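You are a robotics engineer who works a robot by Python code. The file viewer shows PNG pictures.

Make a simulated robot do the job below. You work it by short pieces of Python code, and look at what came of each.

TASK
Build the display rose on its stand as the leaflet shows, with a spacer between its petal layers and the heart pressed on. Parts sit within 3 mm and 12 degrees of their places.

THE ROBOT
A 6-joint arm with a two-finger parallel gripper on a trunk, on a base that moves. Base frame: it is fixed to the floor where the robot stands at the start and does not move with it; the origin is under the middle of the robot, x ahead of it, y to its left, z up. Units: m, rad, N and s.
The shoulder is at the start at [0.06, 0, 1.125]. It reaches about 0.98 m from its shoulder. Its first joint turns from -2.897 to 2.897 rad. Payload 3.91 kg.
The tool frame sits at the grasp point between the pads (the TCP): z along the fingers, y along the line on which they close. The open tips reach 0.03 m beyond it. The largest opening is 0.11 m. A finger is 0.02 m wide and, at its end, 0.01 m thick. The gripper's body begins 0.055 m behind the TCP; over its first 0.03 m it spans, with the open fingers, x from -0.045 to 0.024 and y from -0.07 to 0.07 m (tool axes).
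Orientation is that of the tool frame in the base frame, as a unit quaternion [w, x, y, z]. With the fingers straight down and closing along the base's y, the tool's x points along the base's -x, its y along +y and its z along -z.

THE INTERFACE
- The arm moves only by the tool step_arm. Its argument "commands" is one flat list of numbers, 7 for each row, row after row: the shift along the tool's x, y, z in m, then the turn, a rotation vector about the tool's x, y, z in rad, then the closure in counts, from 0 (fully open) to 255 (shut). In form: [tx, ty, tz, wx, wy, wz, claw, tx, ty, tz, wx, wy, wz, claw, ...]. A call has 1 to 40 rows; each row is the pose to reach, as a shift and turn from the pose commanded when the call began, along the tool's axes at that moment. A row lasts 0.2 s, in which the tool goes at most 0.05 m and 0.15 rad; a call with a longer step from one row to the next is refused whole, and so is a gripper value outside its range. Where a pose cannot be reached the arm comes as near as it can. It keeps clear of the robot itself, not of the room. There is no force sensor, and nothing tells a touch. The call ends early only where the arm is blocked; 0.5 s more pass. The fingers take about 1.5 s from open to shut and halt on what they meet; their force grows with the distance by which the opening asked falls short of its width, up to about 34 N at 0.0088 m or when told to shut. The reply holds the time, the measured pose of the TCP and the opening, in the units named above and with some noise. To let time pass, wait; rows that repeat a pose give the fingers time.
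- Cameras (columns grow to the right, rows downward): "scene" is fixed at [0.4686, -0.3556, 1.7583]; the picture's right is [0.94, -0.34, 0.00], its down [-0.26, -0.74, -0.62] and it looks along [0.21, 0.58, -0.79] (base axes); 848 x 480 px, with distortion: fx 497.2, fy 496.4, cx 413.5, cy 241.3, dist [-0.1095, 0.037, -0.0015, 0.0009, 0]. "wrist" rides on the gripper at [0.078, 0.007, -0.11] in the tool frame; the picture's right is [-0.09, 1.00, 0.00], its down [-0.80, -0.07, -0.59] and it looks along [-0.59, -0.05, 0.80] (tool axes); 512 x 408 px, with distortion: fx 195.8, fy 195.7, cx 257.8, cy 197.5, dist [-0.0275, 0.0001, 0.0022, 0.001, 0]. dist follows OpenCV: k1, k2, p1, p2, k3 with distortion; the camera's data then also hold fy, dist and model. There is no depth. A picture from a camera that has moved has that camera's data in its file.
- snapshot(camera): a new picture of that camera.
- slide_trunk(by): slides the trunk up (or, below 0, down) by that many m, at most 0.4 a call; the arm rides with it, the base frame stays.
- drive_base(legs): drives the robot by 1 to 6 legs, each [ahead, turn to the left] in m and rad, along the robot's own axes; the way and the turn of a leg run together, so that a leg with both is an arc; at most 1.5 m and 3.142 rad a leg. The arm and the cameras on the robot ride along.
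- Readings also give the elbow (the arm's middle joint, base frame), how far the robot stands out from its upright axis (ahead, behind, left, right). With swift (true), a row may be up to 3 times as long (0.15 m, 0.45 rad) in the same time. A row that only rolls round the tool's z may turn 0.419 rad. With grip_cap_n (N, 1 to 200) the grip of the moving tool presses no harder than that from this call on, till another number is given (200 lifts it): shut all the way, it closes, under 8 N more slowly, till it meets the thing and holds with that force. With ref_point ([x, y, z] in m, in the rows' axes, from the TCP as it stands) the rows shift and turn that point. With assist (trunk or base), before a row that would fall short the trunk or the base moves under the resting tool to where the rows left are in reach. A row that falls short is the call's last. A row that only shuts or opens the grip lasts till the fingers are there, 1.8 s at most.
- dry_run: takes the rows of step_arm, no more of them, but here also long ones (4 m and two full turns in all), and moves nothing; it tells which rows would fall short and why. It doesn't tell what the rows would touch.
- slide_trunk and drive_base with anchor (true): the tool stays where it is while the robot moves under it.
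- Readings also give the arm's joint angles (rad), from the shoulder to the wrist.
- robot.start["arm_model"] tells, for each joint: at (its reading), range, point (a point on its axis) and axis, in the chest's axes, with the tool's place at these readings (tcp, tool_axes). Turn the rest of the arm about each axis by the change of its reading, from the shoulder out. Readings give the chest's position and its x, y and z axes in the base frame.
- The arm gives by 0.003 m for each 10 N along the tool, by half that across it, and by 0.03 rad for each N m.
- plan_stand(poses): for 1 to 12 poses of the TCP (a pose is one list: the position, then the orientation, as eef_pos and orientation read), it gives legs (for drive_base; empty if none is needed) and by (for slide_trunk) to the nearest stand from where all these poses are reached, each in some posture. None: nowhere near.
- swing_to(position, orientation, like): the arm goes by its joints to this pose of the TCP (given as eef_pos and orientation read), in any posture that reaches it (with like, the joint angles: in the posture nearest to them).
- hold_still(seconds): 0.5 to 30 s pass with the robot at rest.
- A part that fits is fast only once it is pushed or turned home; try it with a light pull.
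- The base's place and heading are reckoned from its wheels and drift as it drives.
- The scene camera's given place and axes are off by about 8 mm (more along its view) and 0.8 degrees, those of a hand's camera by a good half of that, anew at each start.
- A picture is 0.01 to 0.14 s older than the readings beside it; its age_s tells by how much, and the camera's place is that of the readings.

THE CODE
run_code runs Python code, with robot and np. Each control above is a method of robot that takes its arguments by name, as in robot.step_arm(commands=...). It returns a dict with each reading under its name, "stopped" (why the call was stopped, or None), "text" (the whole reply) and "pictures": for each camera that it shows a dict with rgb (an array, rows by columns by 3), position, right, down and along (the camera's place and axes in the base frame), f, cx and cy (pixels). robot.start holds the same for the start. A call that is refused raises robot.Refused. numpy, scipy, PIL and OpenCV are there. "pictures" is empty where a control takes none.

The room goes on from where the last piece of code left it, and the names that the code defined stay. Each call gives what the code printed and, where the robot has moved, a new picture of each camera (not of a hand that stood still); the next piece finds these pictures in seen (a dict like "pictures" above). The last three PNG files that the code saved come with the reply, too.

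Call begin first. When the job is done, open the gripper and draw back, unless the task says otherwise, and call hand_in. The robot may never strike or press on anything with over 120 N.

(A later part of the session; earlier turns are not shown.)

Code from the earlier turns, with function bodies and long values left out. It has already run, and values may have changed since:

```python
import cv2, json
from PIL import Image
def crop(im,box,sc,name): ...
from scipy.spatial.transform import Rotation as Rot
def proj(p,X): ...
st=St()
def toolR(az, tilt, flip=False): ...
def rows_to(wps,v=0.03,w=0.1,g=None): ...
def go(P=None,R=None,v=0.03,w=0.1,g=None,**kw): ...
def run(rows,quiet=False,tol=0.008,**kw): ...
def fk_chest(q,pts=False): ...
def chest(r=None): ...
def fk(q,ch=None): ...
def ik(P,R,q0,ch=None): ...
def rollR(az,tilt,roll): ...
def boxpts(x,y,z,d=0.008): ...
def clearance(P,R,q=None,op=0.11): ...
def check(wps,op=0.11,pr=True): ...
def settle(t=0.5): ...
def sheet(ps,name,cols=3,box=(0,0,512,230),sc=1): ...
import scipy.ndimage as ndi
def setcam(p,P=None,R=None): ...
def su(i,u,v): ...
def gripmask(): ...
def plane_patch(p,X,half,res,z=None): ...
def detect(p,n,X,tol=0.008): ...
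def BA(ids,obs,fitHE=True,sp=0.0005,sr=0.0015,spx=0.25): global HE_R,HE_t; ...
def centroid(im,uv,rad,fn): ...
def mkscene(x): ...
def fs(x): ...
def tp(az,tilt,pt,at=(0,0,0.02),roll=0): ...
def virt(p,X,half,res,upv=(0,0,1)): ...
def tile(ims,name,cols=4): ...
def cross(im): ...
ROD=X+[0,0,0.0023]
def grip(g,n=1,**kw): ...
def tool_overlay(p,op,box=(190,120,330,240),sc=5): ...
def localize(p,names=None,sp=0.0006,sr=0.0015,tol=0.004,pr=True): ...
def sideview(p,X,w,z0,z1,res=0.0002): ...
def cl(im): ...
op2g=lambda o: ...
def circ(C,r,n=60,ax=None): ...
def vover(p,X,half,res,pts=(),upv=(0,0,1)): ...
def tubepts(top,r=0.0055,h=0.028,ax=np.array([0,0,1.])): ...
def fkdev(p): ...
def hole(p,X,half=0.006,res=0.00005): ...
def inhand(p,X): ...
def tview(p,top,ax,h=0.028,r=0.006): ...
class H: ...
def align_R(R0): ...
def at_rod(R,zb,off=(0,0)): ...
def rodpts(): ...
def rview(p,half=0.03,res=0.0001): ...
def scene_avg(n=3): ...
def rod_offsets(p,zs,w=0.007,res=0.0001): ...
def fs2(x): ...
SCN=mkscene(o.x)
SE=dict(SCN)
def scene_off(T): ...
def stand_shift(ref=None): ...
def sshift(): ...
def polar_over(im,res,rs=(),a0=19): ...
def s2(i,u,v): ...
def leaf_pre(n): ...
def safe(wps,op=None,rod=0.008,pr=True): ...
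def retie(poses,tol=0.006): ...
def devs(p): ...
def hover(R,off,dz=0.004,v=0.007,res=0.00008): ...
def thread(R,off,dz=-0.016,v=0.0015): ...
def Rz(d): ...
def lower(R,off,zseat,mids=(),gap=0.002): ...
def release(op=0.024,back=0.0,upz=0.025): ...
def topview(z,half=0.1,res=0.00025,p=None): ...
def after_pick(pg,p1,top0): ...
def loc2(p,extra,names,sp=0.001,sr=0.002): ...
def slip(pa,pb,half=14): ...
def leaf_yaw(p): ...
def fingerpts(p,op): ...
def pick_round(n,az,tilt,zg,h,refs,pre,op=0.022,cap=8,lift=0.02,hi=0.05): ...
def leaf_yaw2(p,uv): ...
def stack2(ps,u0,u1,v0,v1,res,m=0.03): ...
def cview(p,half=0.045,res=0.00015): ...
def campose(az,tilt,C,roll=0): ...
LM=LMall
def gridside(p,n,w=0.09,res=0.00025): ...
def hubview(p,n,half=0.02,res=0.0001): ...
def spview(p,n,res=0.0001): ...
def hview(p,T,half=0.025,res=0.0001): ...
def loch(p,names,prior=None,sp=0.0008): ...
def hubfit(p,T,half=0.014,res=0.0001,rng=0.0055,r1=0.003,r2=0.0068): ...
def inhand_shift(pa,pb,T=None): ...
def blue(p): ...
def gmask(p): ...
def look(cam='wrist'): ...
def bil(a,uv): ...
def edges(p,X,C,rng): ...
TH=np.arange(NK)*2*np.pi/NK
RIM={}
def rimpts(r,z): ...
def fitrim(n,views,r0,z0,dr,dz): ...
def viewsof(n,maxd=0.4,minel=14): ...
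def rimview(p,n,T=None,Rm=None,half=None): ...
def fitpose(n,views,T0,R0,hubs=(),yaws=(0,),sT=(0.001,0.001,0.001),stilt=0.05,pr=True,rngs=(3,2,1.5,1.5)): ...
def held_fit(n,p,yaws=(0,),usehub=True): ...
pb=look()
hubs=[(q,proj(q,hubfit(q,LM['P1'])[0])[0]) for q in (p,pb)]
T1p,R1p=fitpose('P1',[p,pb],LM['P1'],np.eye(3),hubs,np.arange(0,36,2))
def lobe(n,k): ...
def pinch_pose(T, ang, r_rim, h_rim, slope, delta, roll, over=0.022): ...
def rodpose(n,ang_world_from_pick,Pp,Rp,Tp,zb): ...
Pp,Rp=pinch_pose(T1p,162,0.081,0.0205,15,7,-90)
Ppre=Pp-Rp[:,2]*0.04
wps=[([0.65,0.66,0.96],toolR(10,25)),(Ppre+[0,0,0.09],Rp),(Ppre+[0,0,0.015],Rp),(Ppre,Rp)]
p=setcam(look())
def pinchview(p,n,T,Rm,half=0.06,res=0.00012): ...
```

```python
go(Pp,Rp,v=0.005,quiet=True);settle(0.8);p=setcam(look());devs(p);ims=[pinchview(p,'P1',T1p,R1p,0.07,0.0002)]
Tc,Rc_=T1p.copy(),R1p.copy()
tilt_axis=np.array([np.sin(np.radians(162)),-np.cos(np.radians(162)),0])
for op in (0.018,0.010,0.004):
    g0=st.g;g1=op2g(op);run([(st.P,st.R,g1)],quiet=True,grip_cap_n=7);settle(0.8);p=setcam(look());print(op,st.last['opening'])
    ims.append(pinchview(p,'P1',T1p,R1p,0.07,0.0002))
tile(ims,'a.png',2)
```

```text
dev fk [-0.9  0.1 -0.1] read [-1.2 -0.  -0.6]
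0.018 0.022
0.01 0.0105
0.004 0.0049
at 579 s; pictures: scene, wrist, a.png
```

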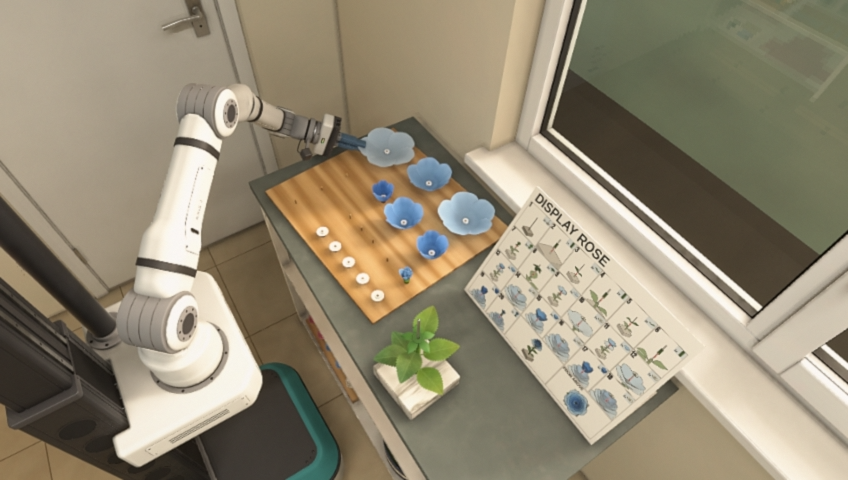

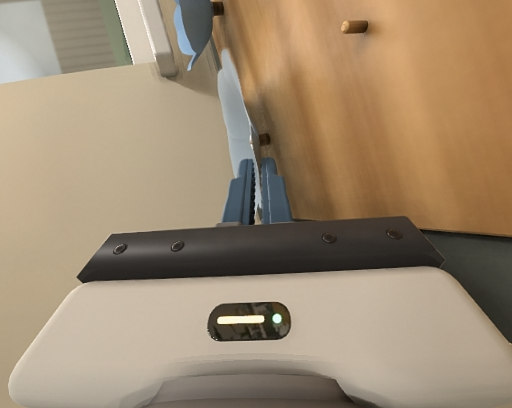

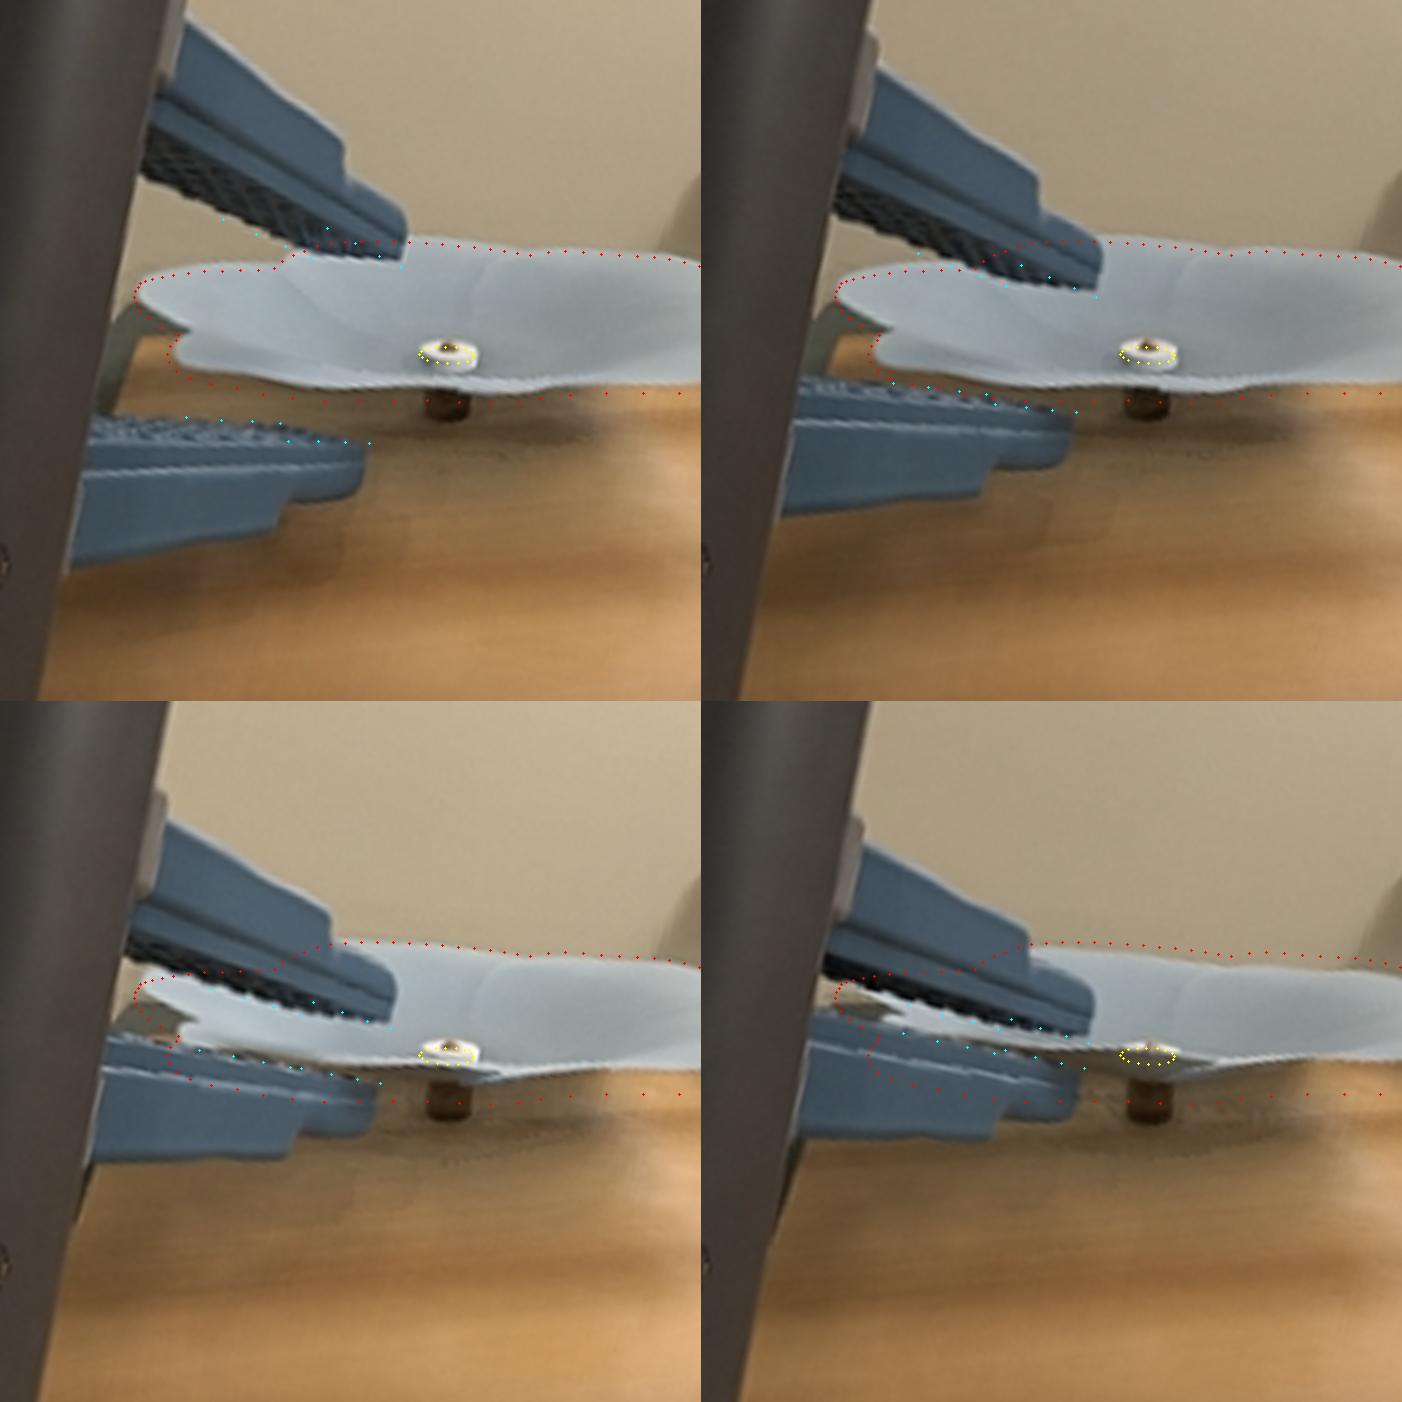

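```python
grip(255,grip_cap_n=15);settle(1.0);p1=setcam(look());print(st.last['opening']);devs(p1)
go(st.P+[0,0,0.012],v=0.002,quiet=True);settle(1.0);p2=setcam(look());print(st.last['opening'])
go(st.P+[0,0,0.02],v=0.005,quiet=True);settle(2.0);p3=setcam(look());print(st.last['opening'])
tile([vover(q,inhand(q,[0,0,0.05]),0.08,0.00025) for q in (p1,p2,p3)],'a.png',3)
crop(scene_avg()['rgb'],(330,100,440,190),9,'b.png')
```

```text
0.0024
dev fk [-0.6  0.8  2.7] read [0.7 0.3 3.1]
0.0015
0.0015
at 586 s; pictures: scene, wrist, a.png, b.png
```

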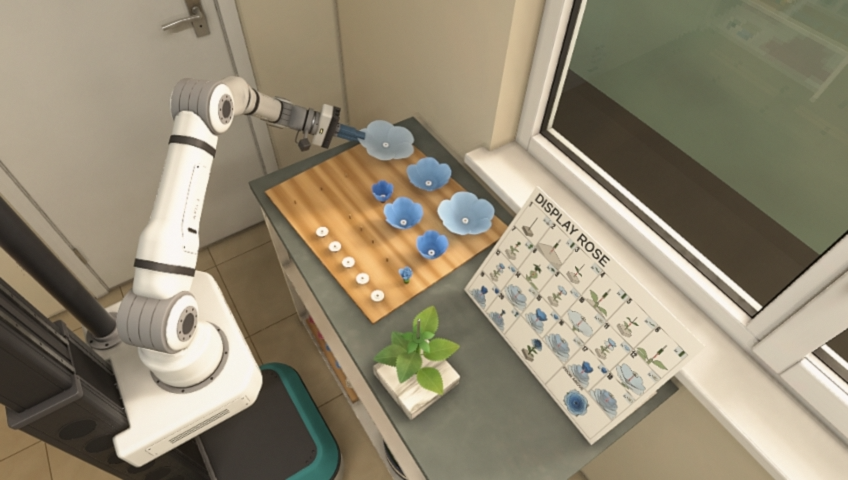

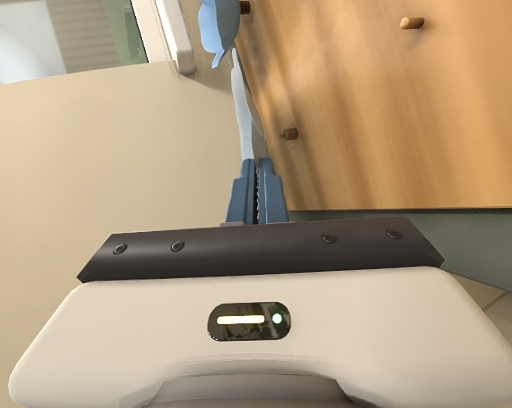

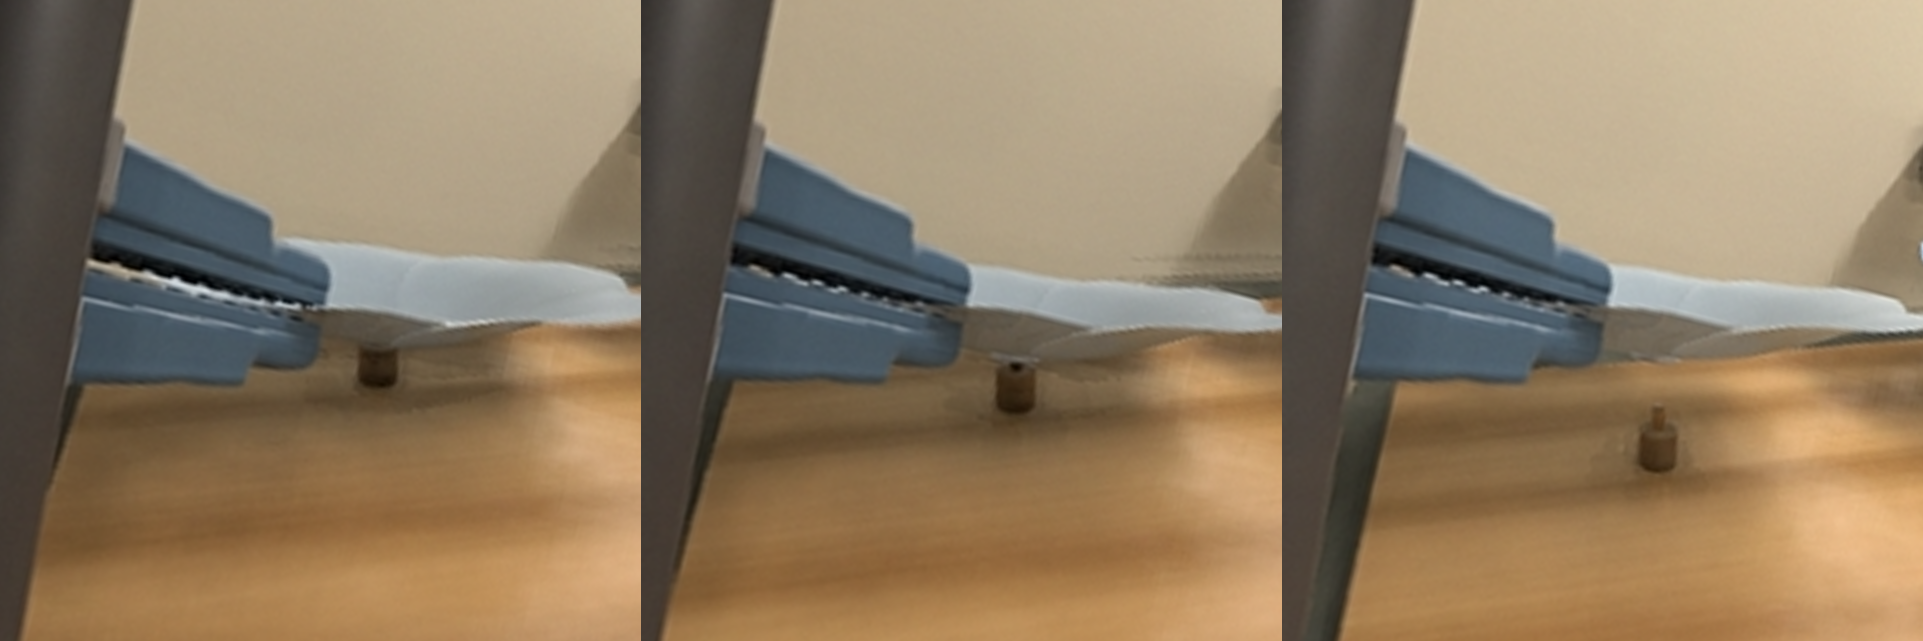

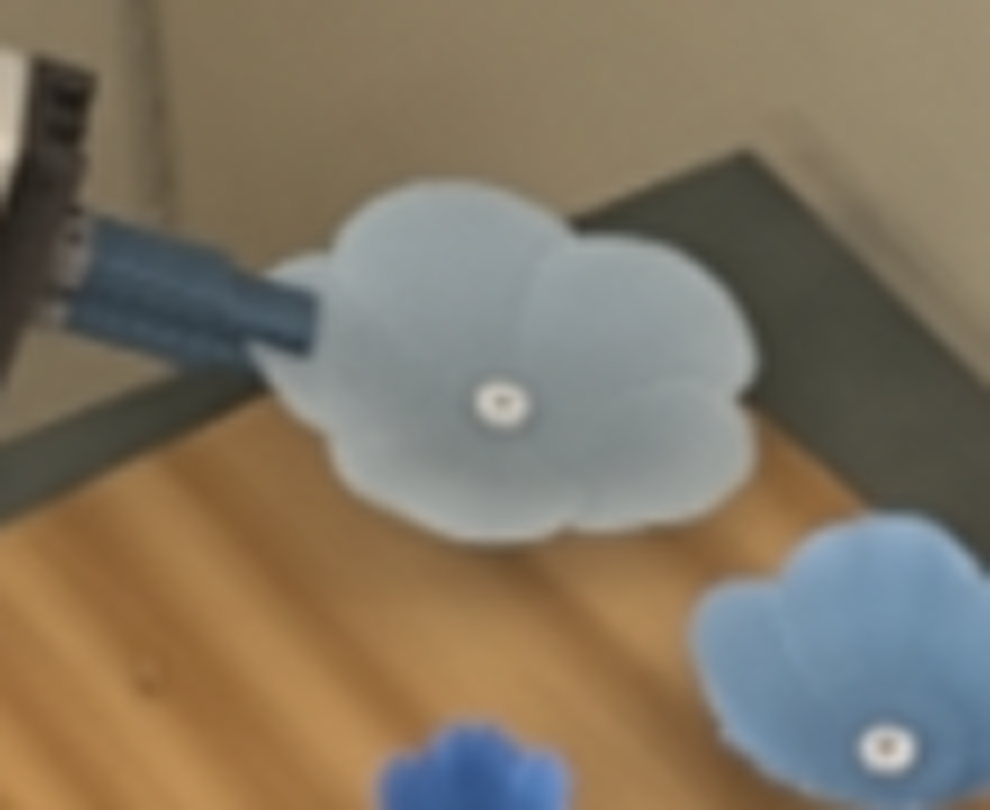

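```python
LM.pop('P1')
def init_held(T,Rm,Rtool,ang,r_rim,h_rim,delta,over=0.022):
    u=np.array([np.cos(np.radians(ang)),np.sin(np.radians(ang)),0]);ax=np.cross(u,[0,0,1.]);Rd=Rot.from_rotvec(ax*np.radians(delta)).as_matrix()
    H.R=Rtool.T@Rd@Rm;H.ax=H.R[:,2].copy();H.top=np.array([0,0,0.03-over])+Rtool.T@Rd@(-u*r_rim-np.array([0,0,h_rim-0.005]));H.h=0.005;H.r=0.007
init_held(T1p,R1p,Rp,162,0.081,0.0205,12)
def scene_hub(ps,T):
    im,W,UV=plane_patch(ps,T,0.016,0.0001);f=cv2.GaussianBlur(im[...,0].astype(float),(0,0),2);hi=np.percentile(f,97);lo=np.percentile(f,40)
    m=ndi.binary_fill_holes(f>(hi+lo)/2);lab,k=ndi.label(m);sz=ndi.sum(m,lab,range(1,k+1));j=1+int(np.argmax(sz));X=W[lab==j].mean(0)
    X2,_=hubfit(ps,X,rng=0.002,r1=0.0026,r2=0.0062);return X,X2,np.sqrt(sz.max()/np.pi)*0.0001
def both_fit(n,p,ps,yaws=(0,),sT=0.004,rngs=(6,4,3,2,1.5)):
    T0=inhand(p,H.top);R0=p['tR']@H.R;X,X2,r=scene_hub(ps,T0);print('scene hub',((X-T0)*1000).round(1),((X2-T0)*1000).round(1),r.round(4))
    T,Rm=fitpose(n,[p,ps],T0,R0,[(ps,proj(ps,X2)[0])],yaws,sT=(sT,)*3,stilt=0.1,rngs=rngs)
    H.top=(T-p['tP'])@p['tR'];H.R=p['tR'].T@Rm;H.ax=H.R[:,2].copy();print('in hand',(H.top*1000).round(1),H.ax)
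    return [rimview(p,n,T,Rm),rimview(ps,n,T,Rm)]
SCN['cam']='scene'
ims=both_fit('P1',p3,scene_avg())
def tool_for(yaw): return Rz(yaw)@H.R.T
Rr=tool_for(-72);Rl_=tool_for(17)
wps=[(st.P+[-0.01,-0.005,0.07],Rl_),([0.62,0.55,1.03],tool_for(-10)),([0.63,0.3,1.11],tool_for(-55)),(at_rod(Rr,ROD[2]+0.035),Rr)]
safe(wps+[(at_rod(Rr,0.968),Rr)])
run(rows_to(wps,0.02,0.06),quiet=True);settle(1.0);p=setcam(look());devs(p);ps=scene_avg()
ims+=both_fit('P1',p,ps);tile(ims,'a.png',4)
```

```text
scene hub [-1.5 -2.7  0. ] [-1.1 -2.   0. ] 0.0084
P1 T [0.7608 0.6609 0.833 ] yaw 18.2 axis deg [10.9 -4.1] n 122 rms 0.37
in hand [ 1.9  0.8 90. ] [ 0.0093 -0.9837 -0.1794]
{'body_rod': 0.134, 'body_z': 0.853, 'fing_rod': 0.056, 'fing_z': 0.867, 'arm_rod': 0.21, 'dq': np.float64(0.06), 'err': np.float64(0.0), 'j6': np.float64(1.21)} [ 0.07  0.61  0.    1.81 -1.08  1.74  0.92]
dev fk [ 1.4  0.2 -1.3] read [ 0.9  0.6 -0.3]
scene hub [ 1.2 -5.8 -0. ] [ 1.1 -6.1 -0. ] 0.0074
P1 T [0.6218 0.011  1.0748] yaw -70.7 axis deg [0.5 0.5] n 93 rms 0.54
in hand [-0.5  0.6 95. ] [ 0.0026 -0.9818 -0.1897]
at 595 s; pictures: scene, wrist, a.png
```

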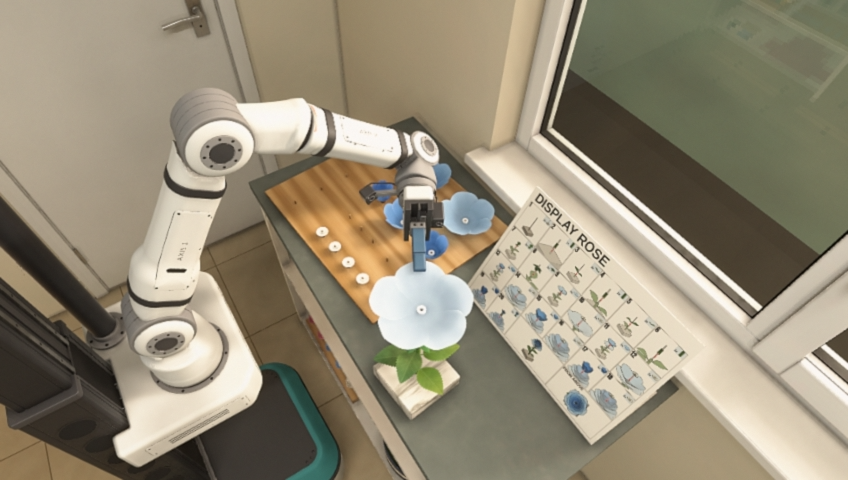

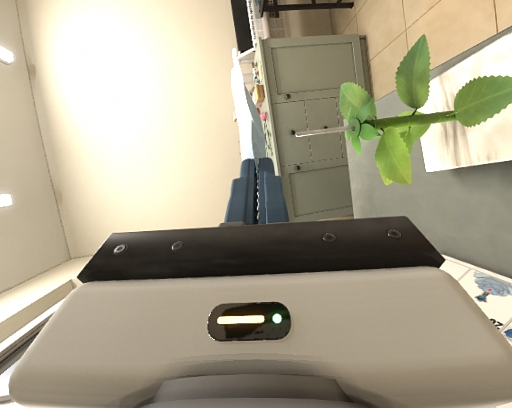

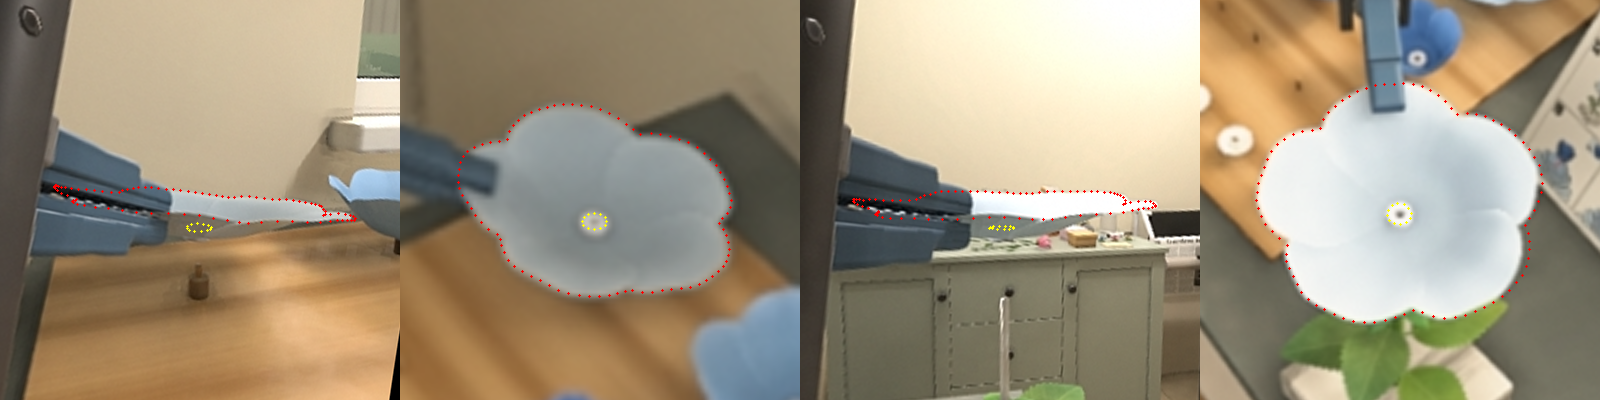

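```python
ims=[]
for q in (p2,p3,p):
    a=cv2.resize(q['rgb'][35:200,215:290],None,fx=6,fy=6,interpolation=cv2.INTER_CUBIC)
    for v in range(0,990,60): a[v,::4]=(255,0,0)
    ims.append(a)
tile(ims,'a.png',3)
F=inhand(p,np.array([[x,y,z] for x in (-.01,.01) for y in (-.0008,-.0108) for z in (0.03,0.015)]))
Image.fromarray(vover(ps,inhand(p,[0,0,0.05]),0.06,0.00015,[F])).save('b.png');print(st.last['opening'])
```

```text
0.0015
at 595 s; pictures: a.png, b.png
```

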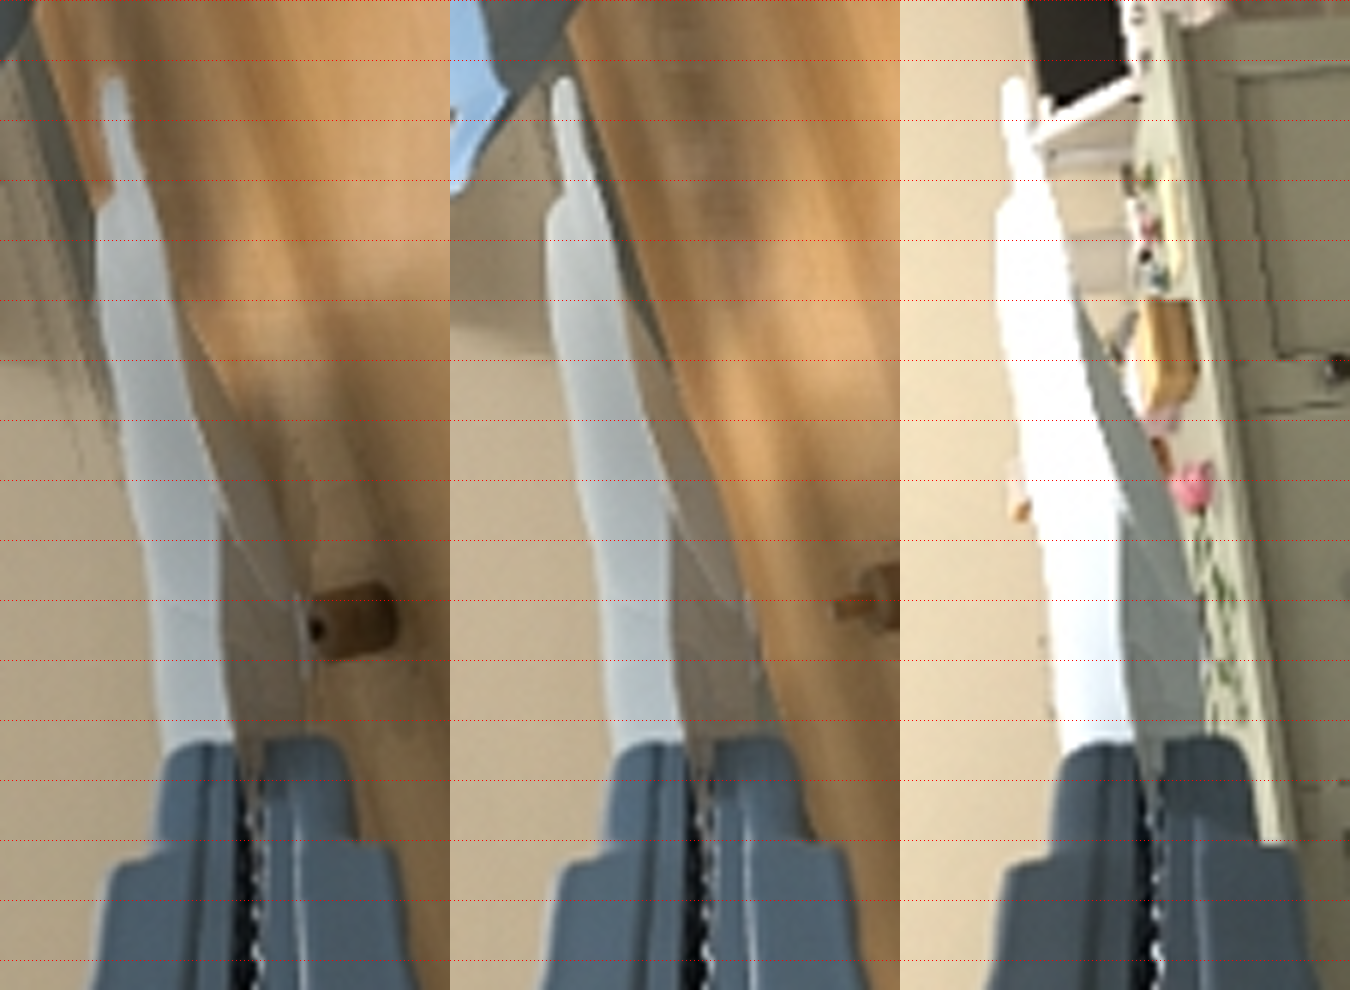

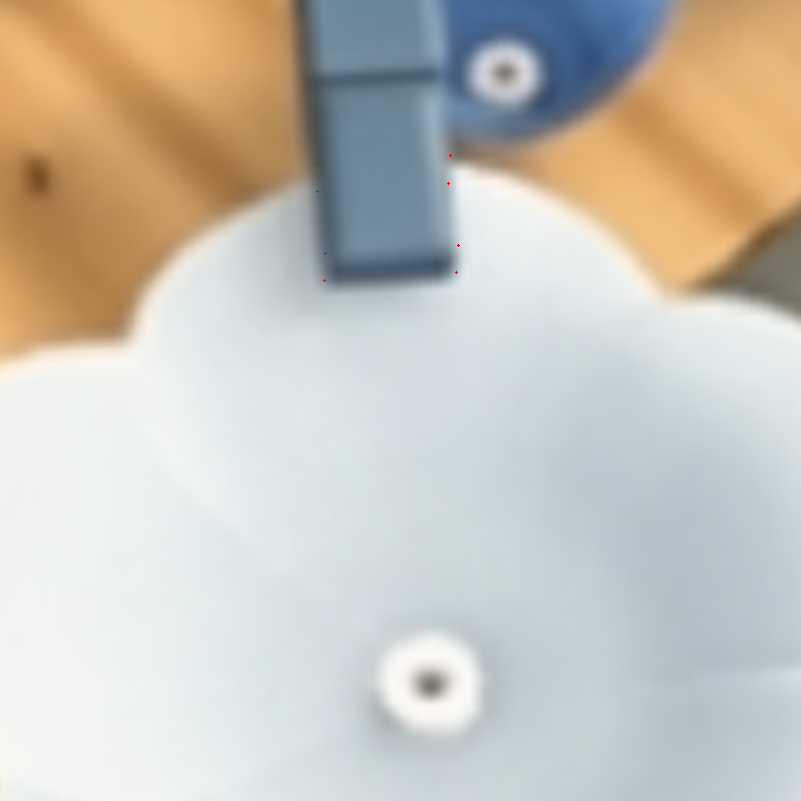

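```python
def phover(n,R,off,dz=0.004,v=0.005):
    go(at_rod(R,ROD[2]+dz,off),R,v=v,quiet=True);settle(1.0);p=setcam(look());devs(p);ps=scene_avg()
    T=inhand(p,H.top);X,X2,r=scene_hub(ps,T);C=np.r_[ROD[:2],T[2]];print('scene hub - rod mm',((X-C)*1000).round(1),((X2-C)*1000).round(1))
    B=T-[0,0,0.005]
    tile([vover(p,ROD,0.022,0.00006,[np.vstack([circ(B,0.007,16),B[None]]),rodpts()]),vover(ps,C,0.022,0.00006,[np.vstack([circ(C,0.007,24),C[None]])])],'a.png',2)
    return p,ps,(X2-C)
Rr=tool_for(-72);off=np.zeros(2)
p,ps,e=phover('P1',Rr,off)
```

```text
dev fk [ 1.8  0.  -0.9] read [ 1.2  0.  -1.8]
scene hub - rod mm [0.5 0.6 0. ] [0.8 0.9 0. ]
at 598 s; pictures: scene, wrist, a.png
```

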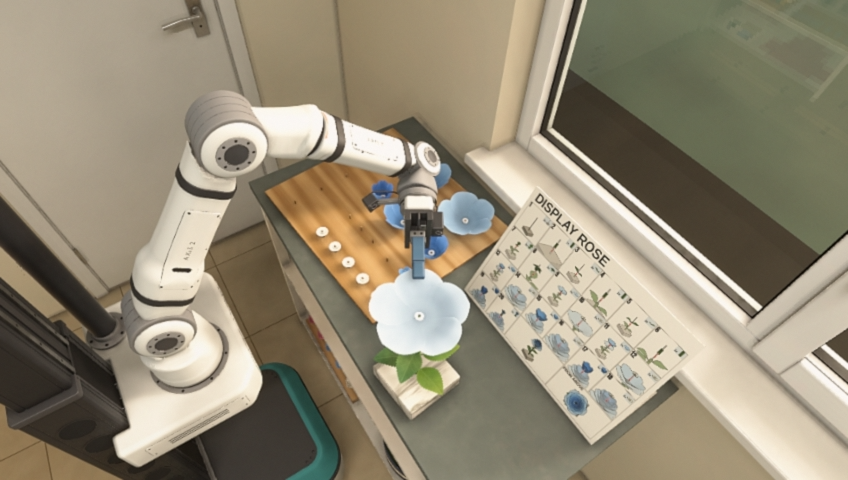

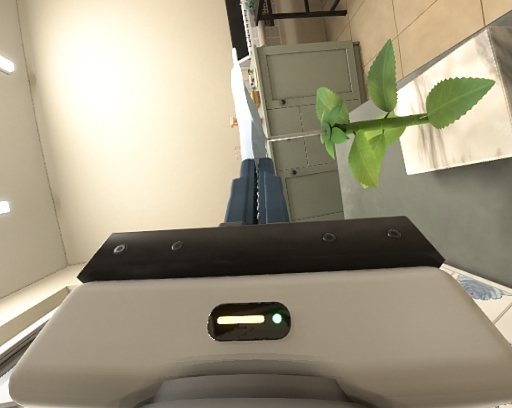

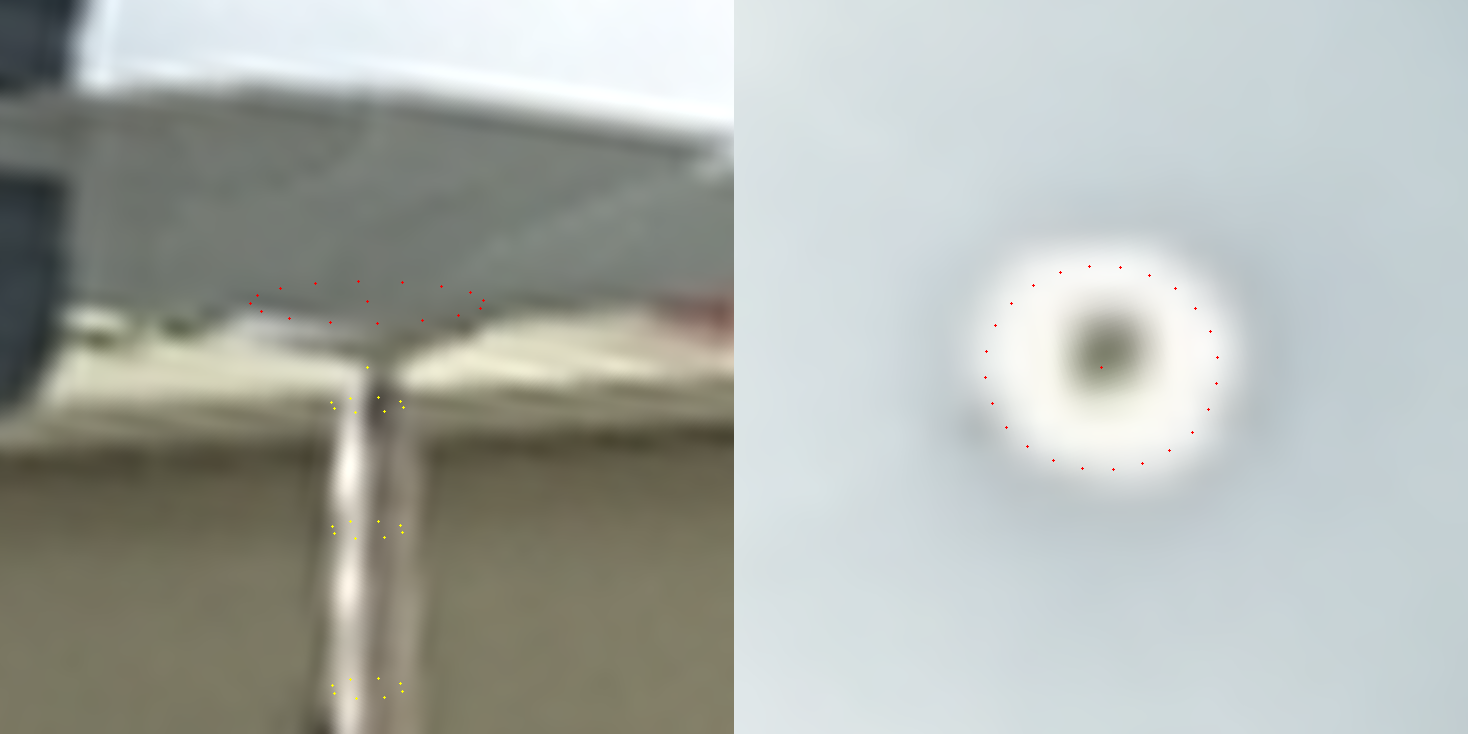

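```python
H.top=H.top+Rr.T@np.array([0.001,0.0018,-0.0018])
p,ps,e=phover('P1',Rr,off,0.003,v=0.002)
tile([vover(SE,ROD-[0,0,0.0023],0.012,0.00004,[rodpts()])],'b.png',1)
```

```text
dev fk [ 2.3  0.1 -0.9] read [ 1.9 -0.3 -1.3]
scene hub - rod mm [ 0.7 -0.3  0. ] [ 0.6 -0.   0. ]
at 600 s; pictures: scene, wrist, a.png, b.png
```

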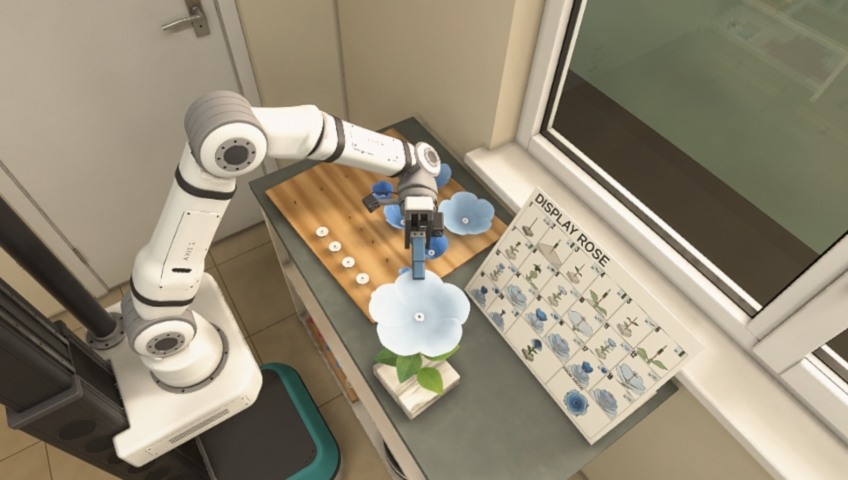

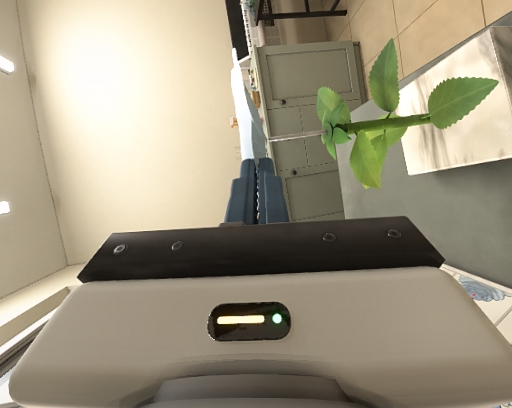

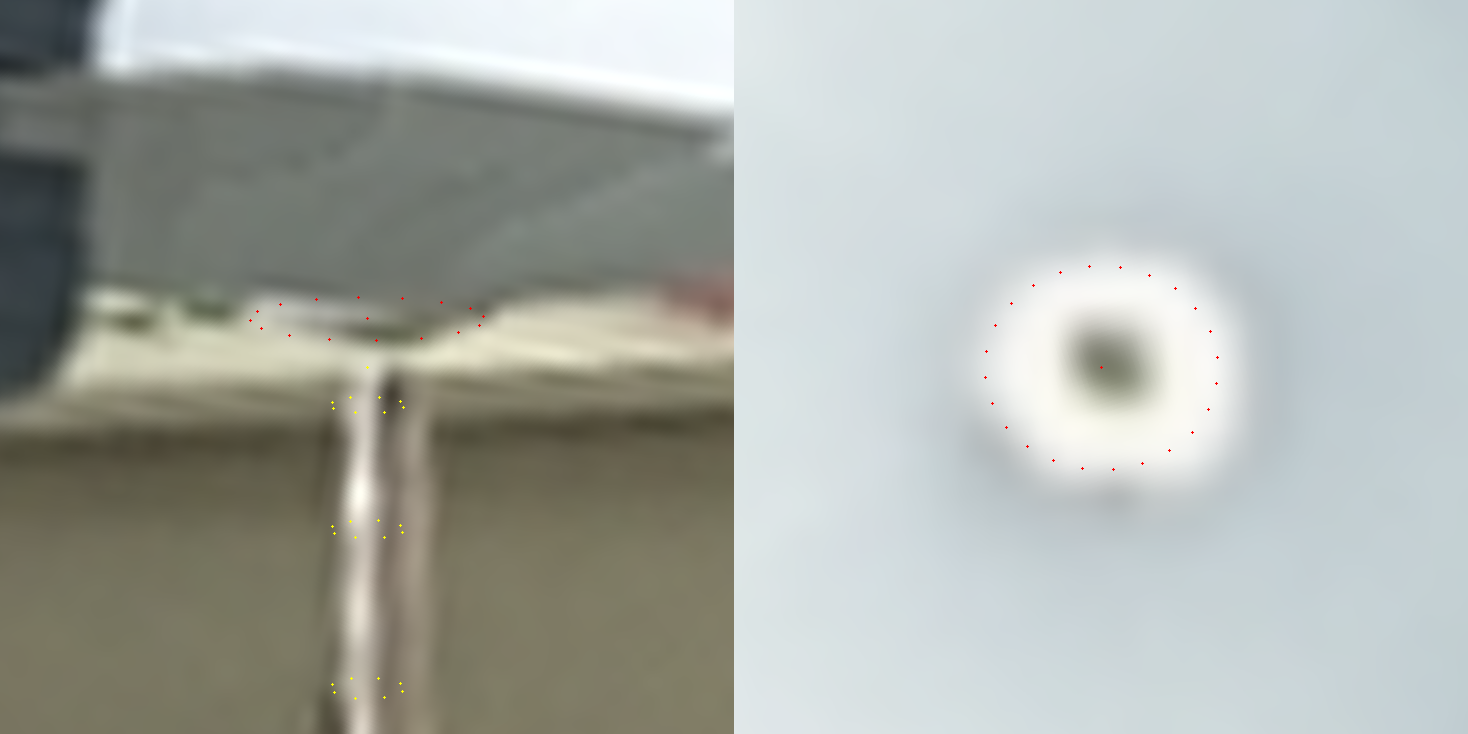

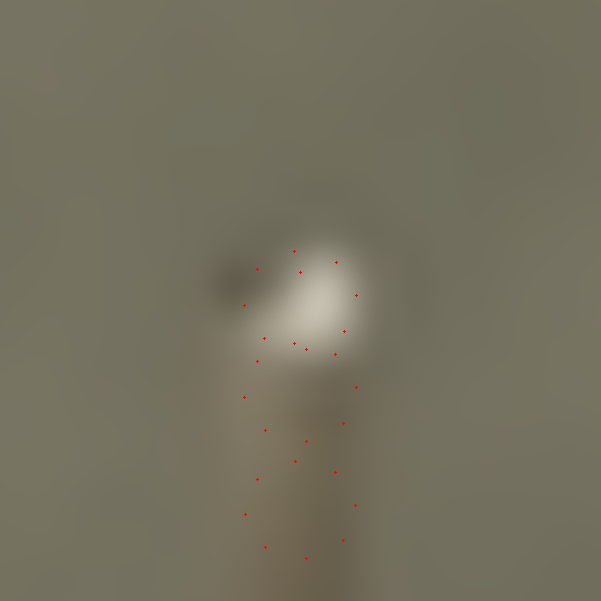

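```python
off=np.array([-0.0008,0.0])
go(at_rod(Rr,ROD[2]+0.002,off),v=0.002,quiet=True);settle()
go(at_rod(Rr,ROD[2]-0.009,off),v=0.001,quiet=True);settle();pb=setcam(look());devs(pb);print(sshift(),st.last['opening'])
ps=scene_avg();C=np.r_[ROD[:2],inhand(pb,H.top)[2]]
tile([vover(q,inhand(q,H.top),0.06,0.0002,[circ(inhand(q,H.top-H.ax*0.005),0.007,16)]) for q in (p,pb)]+[vover(ps,C,0.024,0.00008,[circ(C,0.007,24)])],'a.png',3)
```

```text
dev fk [ 1.1  0.3 -0.1] read [ 1.8  0.6 -0.2]
[(0.91, [1.17, 2.45]), (1.0, [-0.0, 0.03]), (1.0, [-0.03, 0.02])] 0.0015
at 604 s; pictures: scene, wrist, a.png
```

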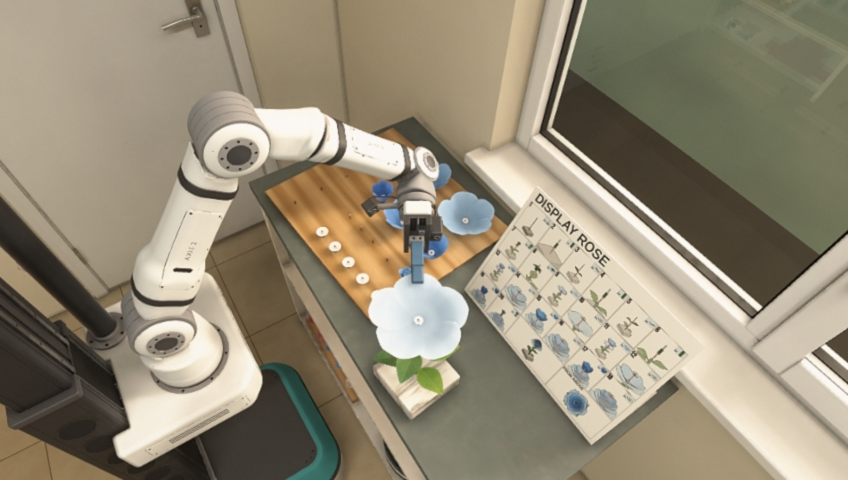

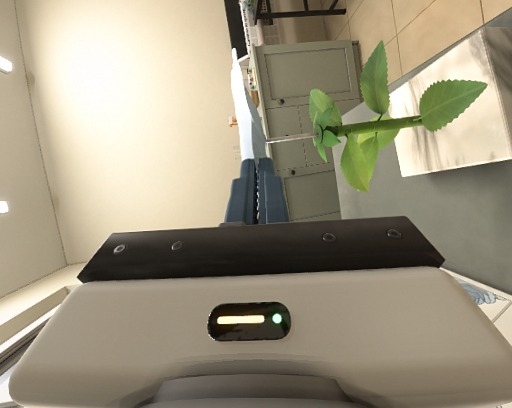

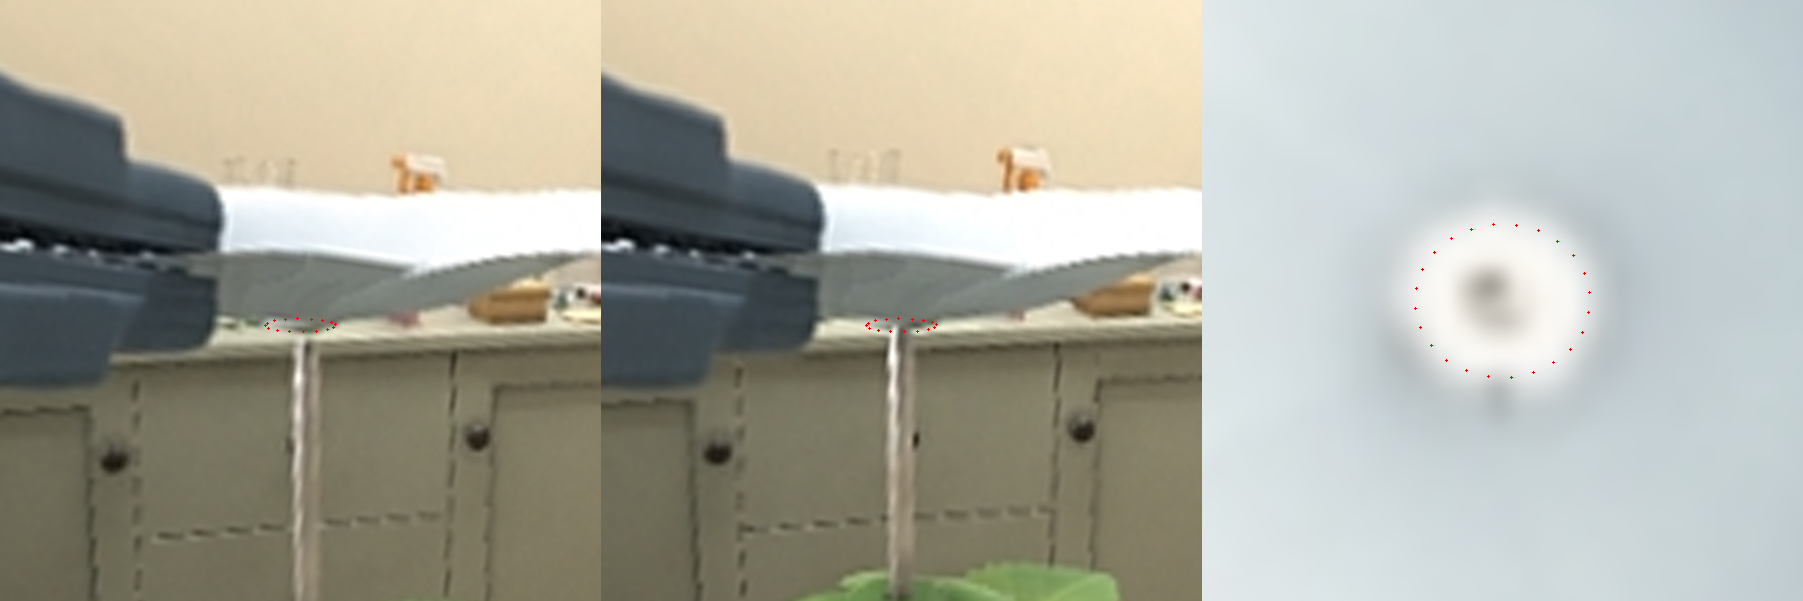

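```python
def side_check(q,half=0.035,res=0.0001):
    B=inhand(q,H.top-H.ax*0.005);return vover(q,B,half,res,[circ(B,0.007,16)])
ims=[]
for z in (0.995,0.971):
    go(at_rod(Rr,z,off),v=0.003,quiet=True);settle();pb=setcam(look());devs(pb);print(sshift());ims.append(side_check(pb))
tile(ims,'a.png',2)
ps=scene_avg();T,Rm=fitpose('P1',[ps],np.r_[ROD[:2],0.976],Rz(-72),yaws=np.arange(-10,11,2),sT=(0.0005,0.0005,0.001))
```

```text
dev fk [ 0.8 -0.3 -0.8] read [ 1.2 -1.4 -1.6]
[(0.89, [1.28, 3.05]), (1.0, [-0.0, 0.02]), (1.0, [-0.04, 0.05])]
dev fk [1.  0.4 0. ] read [-0.1 -0.3 -0.8]
[(0.74, [0.09, 2.52]), (1.0, [0.05, 0.01]), (1.0, [-0.07, 0.06])]
P1 T [0.6203 0.0172 0.9762] yaw -73.4 axis deg [-4.8  0.3] n 64 rms 0.35
at 609 s; pictures: scene, wrist, a.png
```

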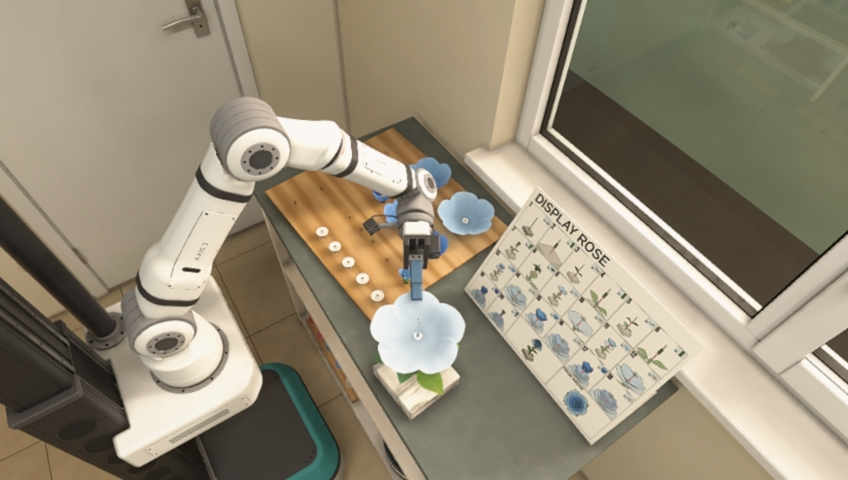

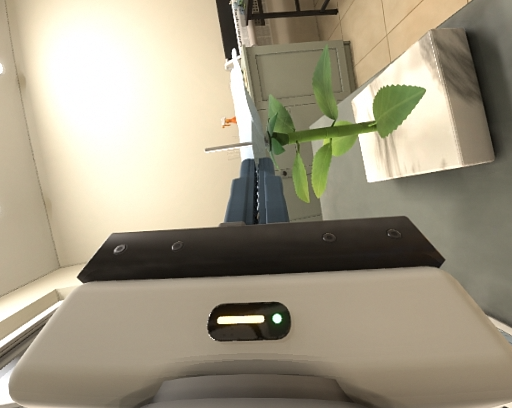

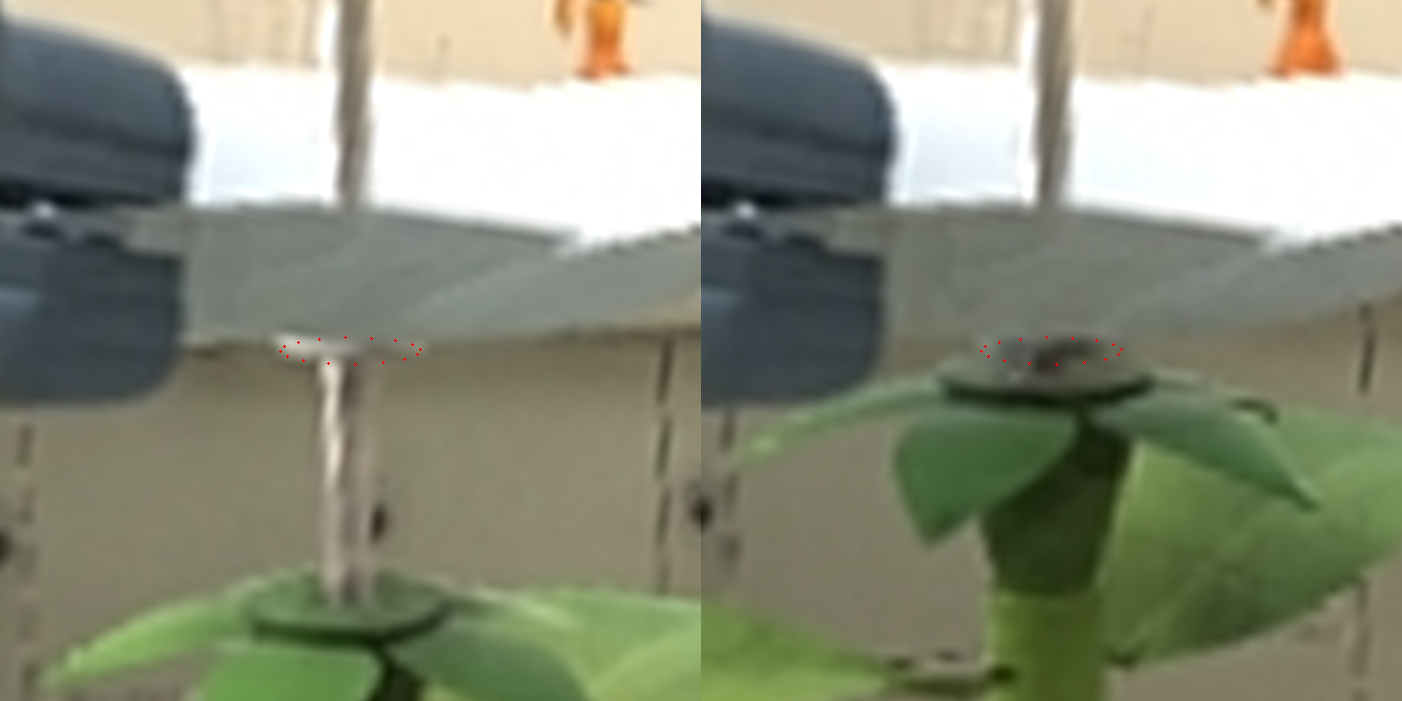

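```python
go(at_rod(Rr,0.970,off),v=0.001,quiet=True)
grip(op2g(0.012));settle(1.0);pa=setcam(look())
go(st.P-st.R[:,2]*0.04,v=0.005,quiet=True);settle();pb=setcam(look());devs(pb);ps=scene_avg()
T,Rm=fitpose('P1',[ps,pb],np.r_[ROD[:2],0.973],Rz(-72),yaws=np.arange(-10,11,2),sT=(0.0005,0.0005,0.001))
tile([rimview(pb,'P1',T,Rm),rimview(ps,'P1',T,Rm)],'a.png',2)
Image.fromarray(sideview(pb,ROD,0.09,0.81,1.045,0.00025)).save('b.png')
```

```text
dev fk [-0.5 -0.  -0.6] read [-1.1 -0.1 -0.9]
P1 T [0.6198 0.0159 0.9762] yaw -72.1 axis deg [-0.5  0.4] n 100 rms 0.55
at 614 s; pictures: scene, wrist, a.png, b.png
```

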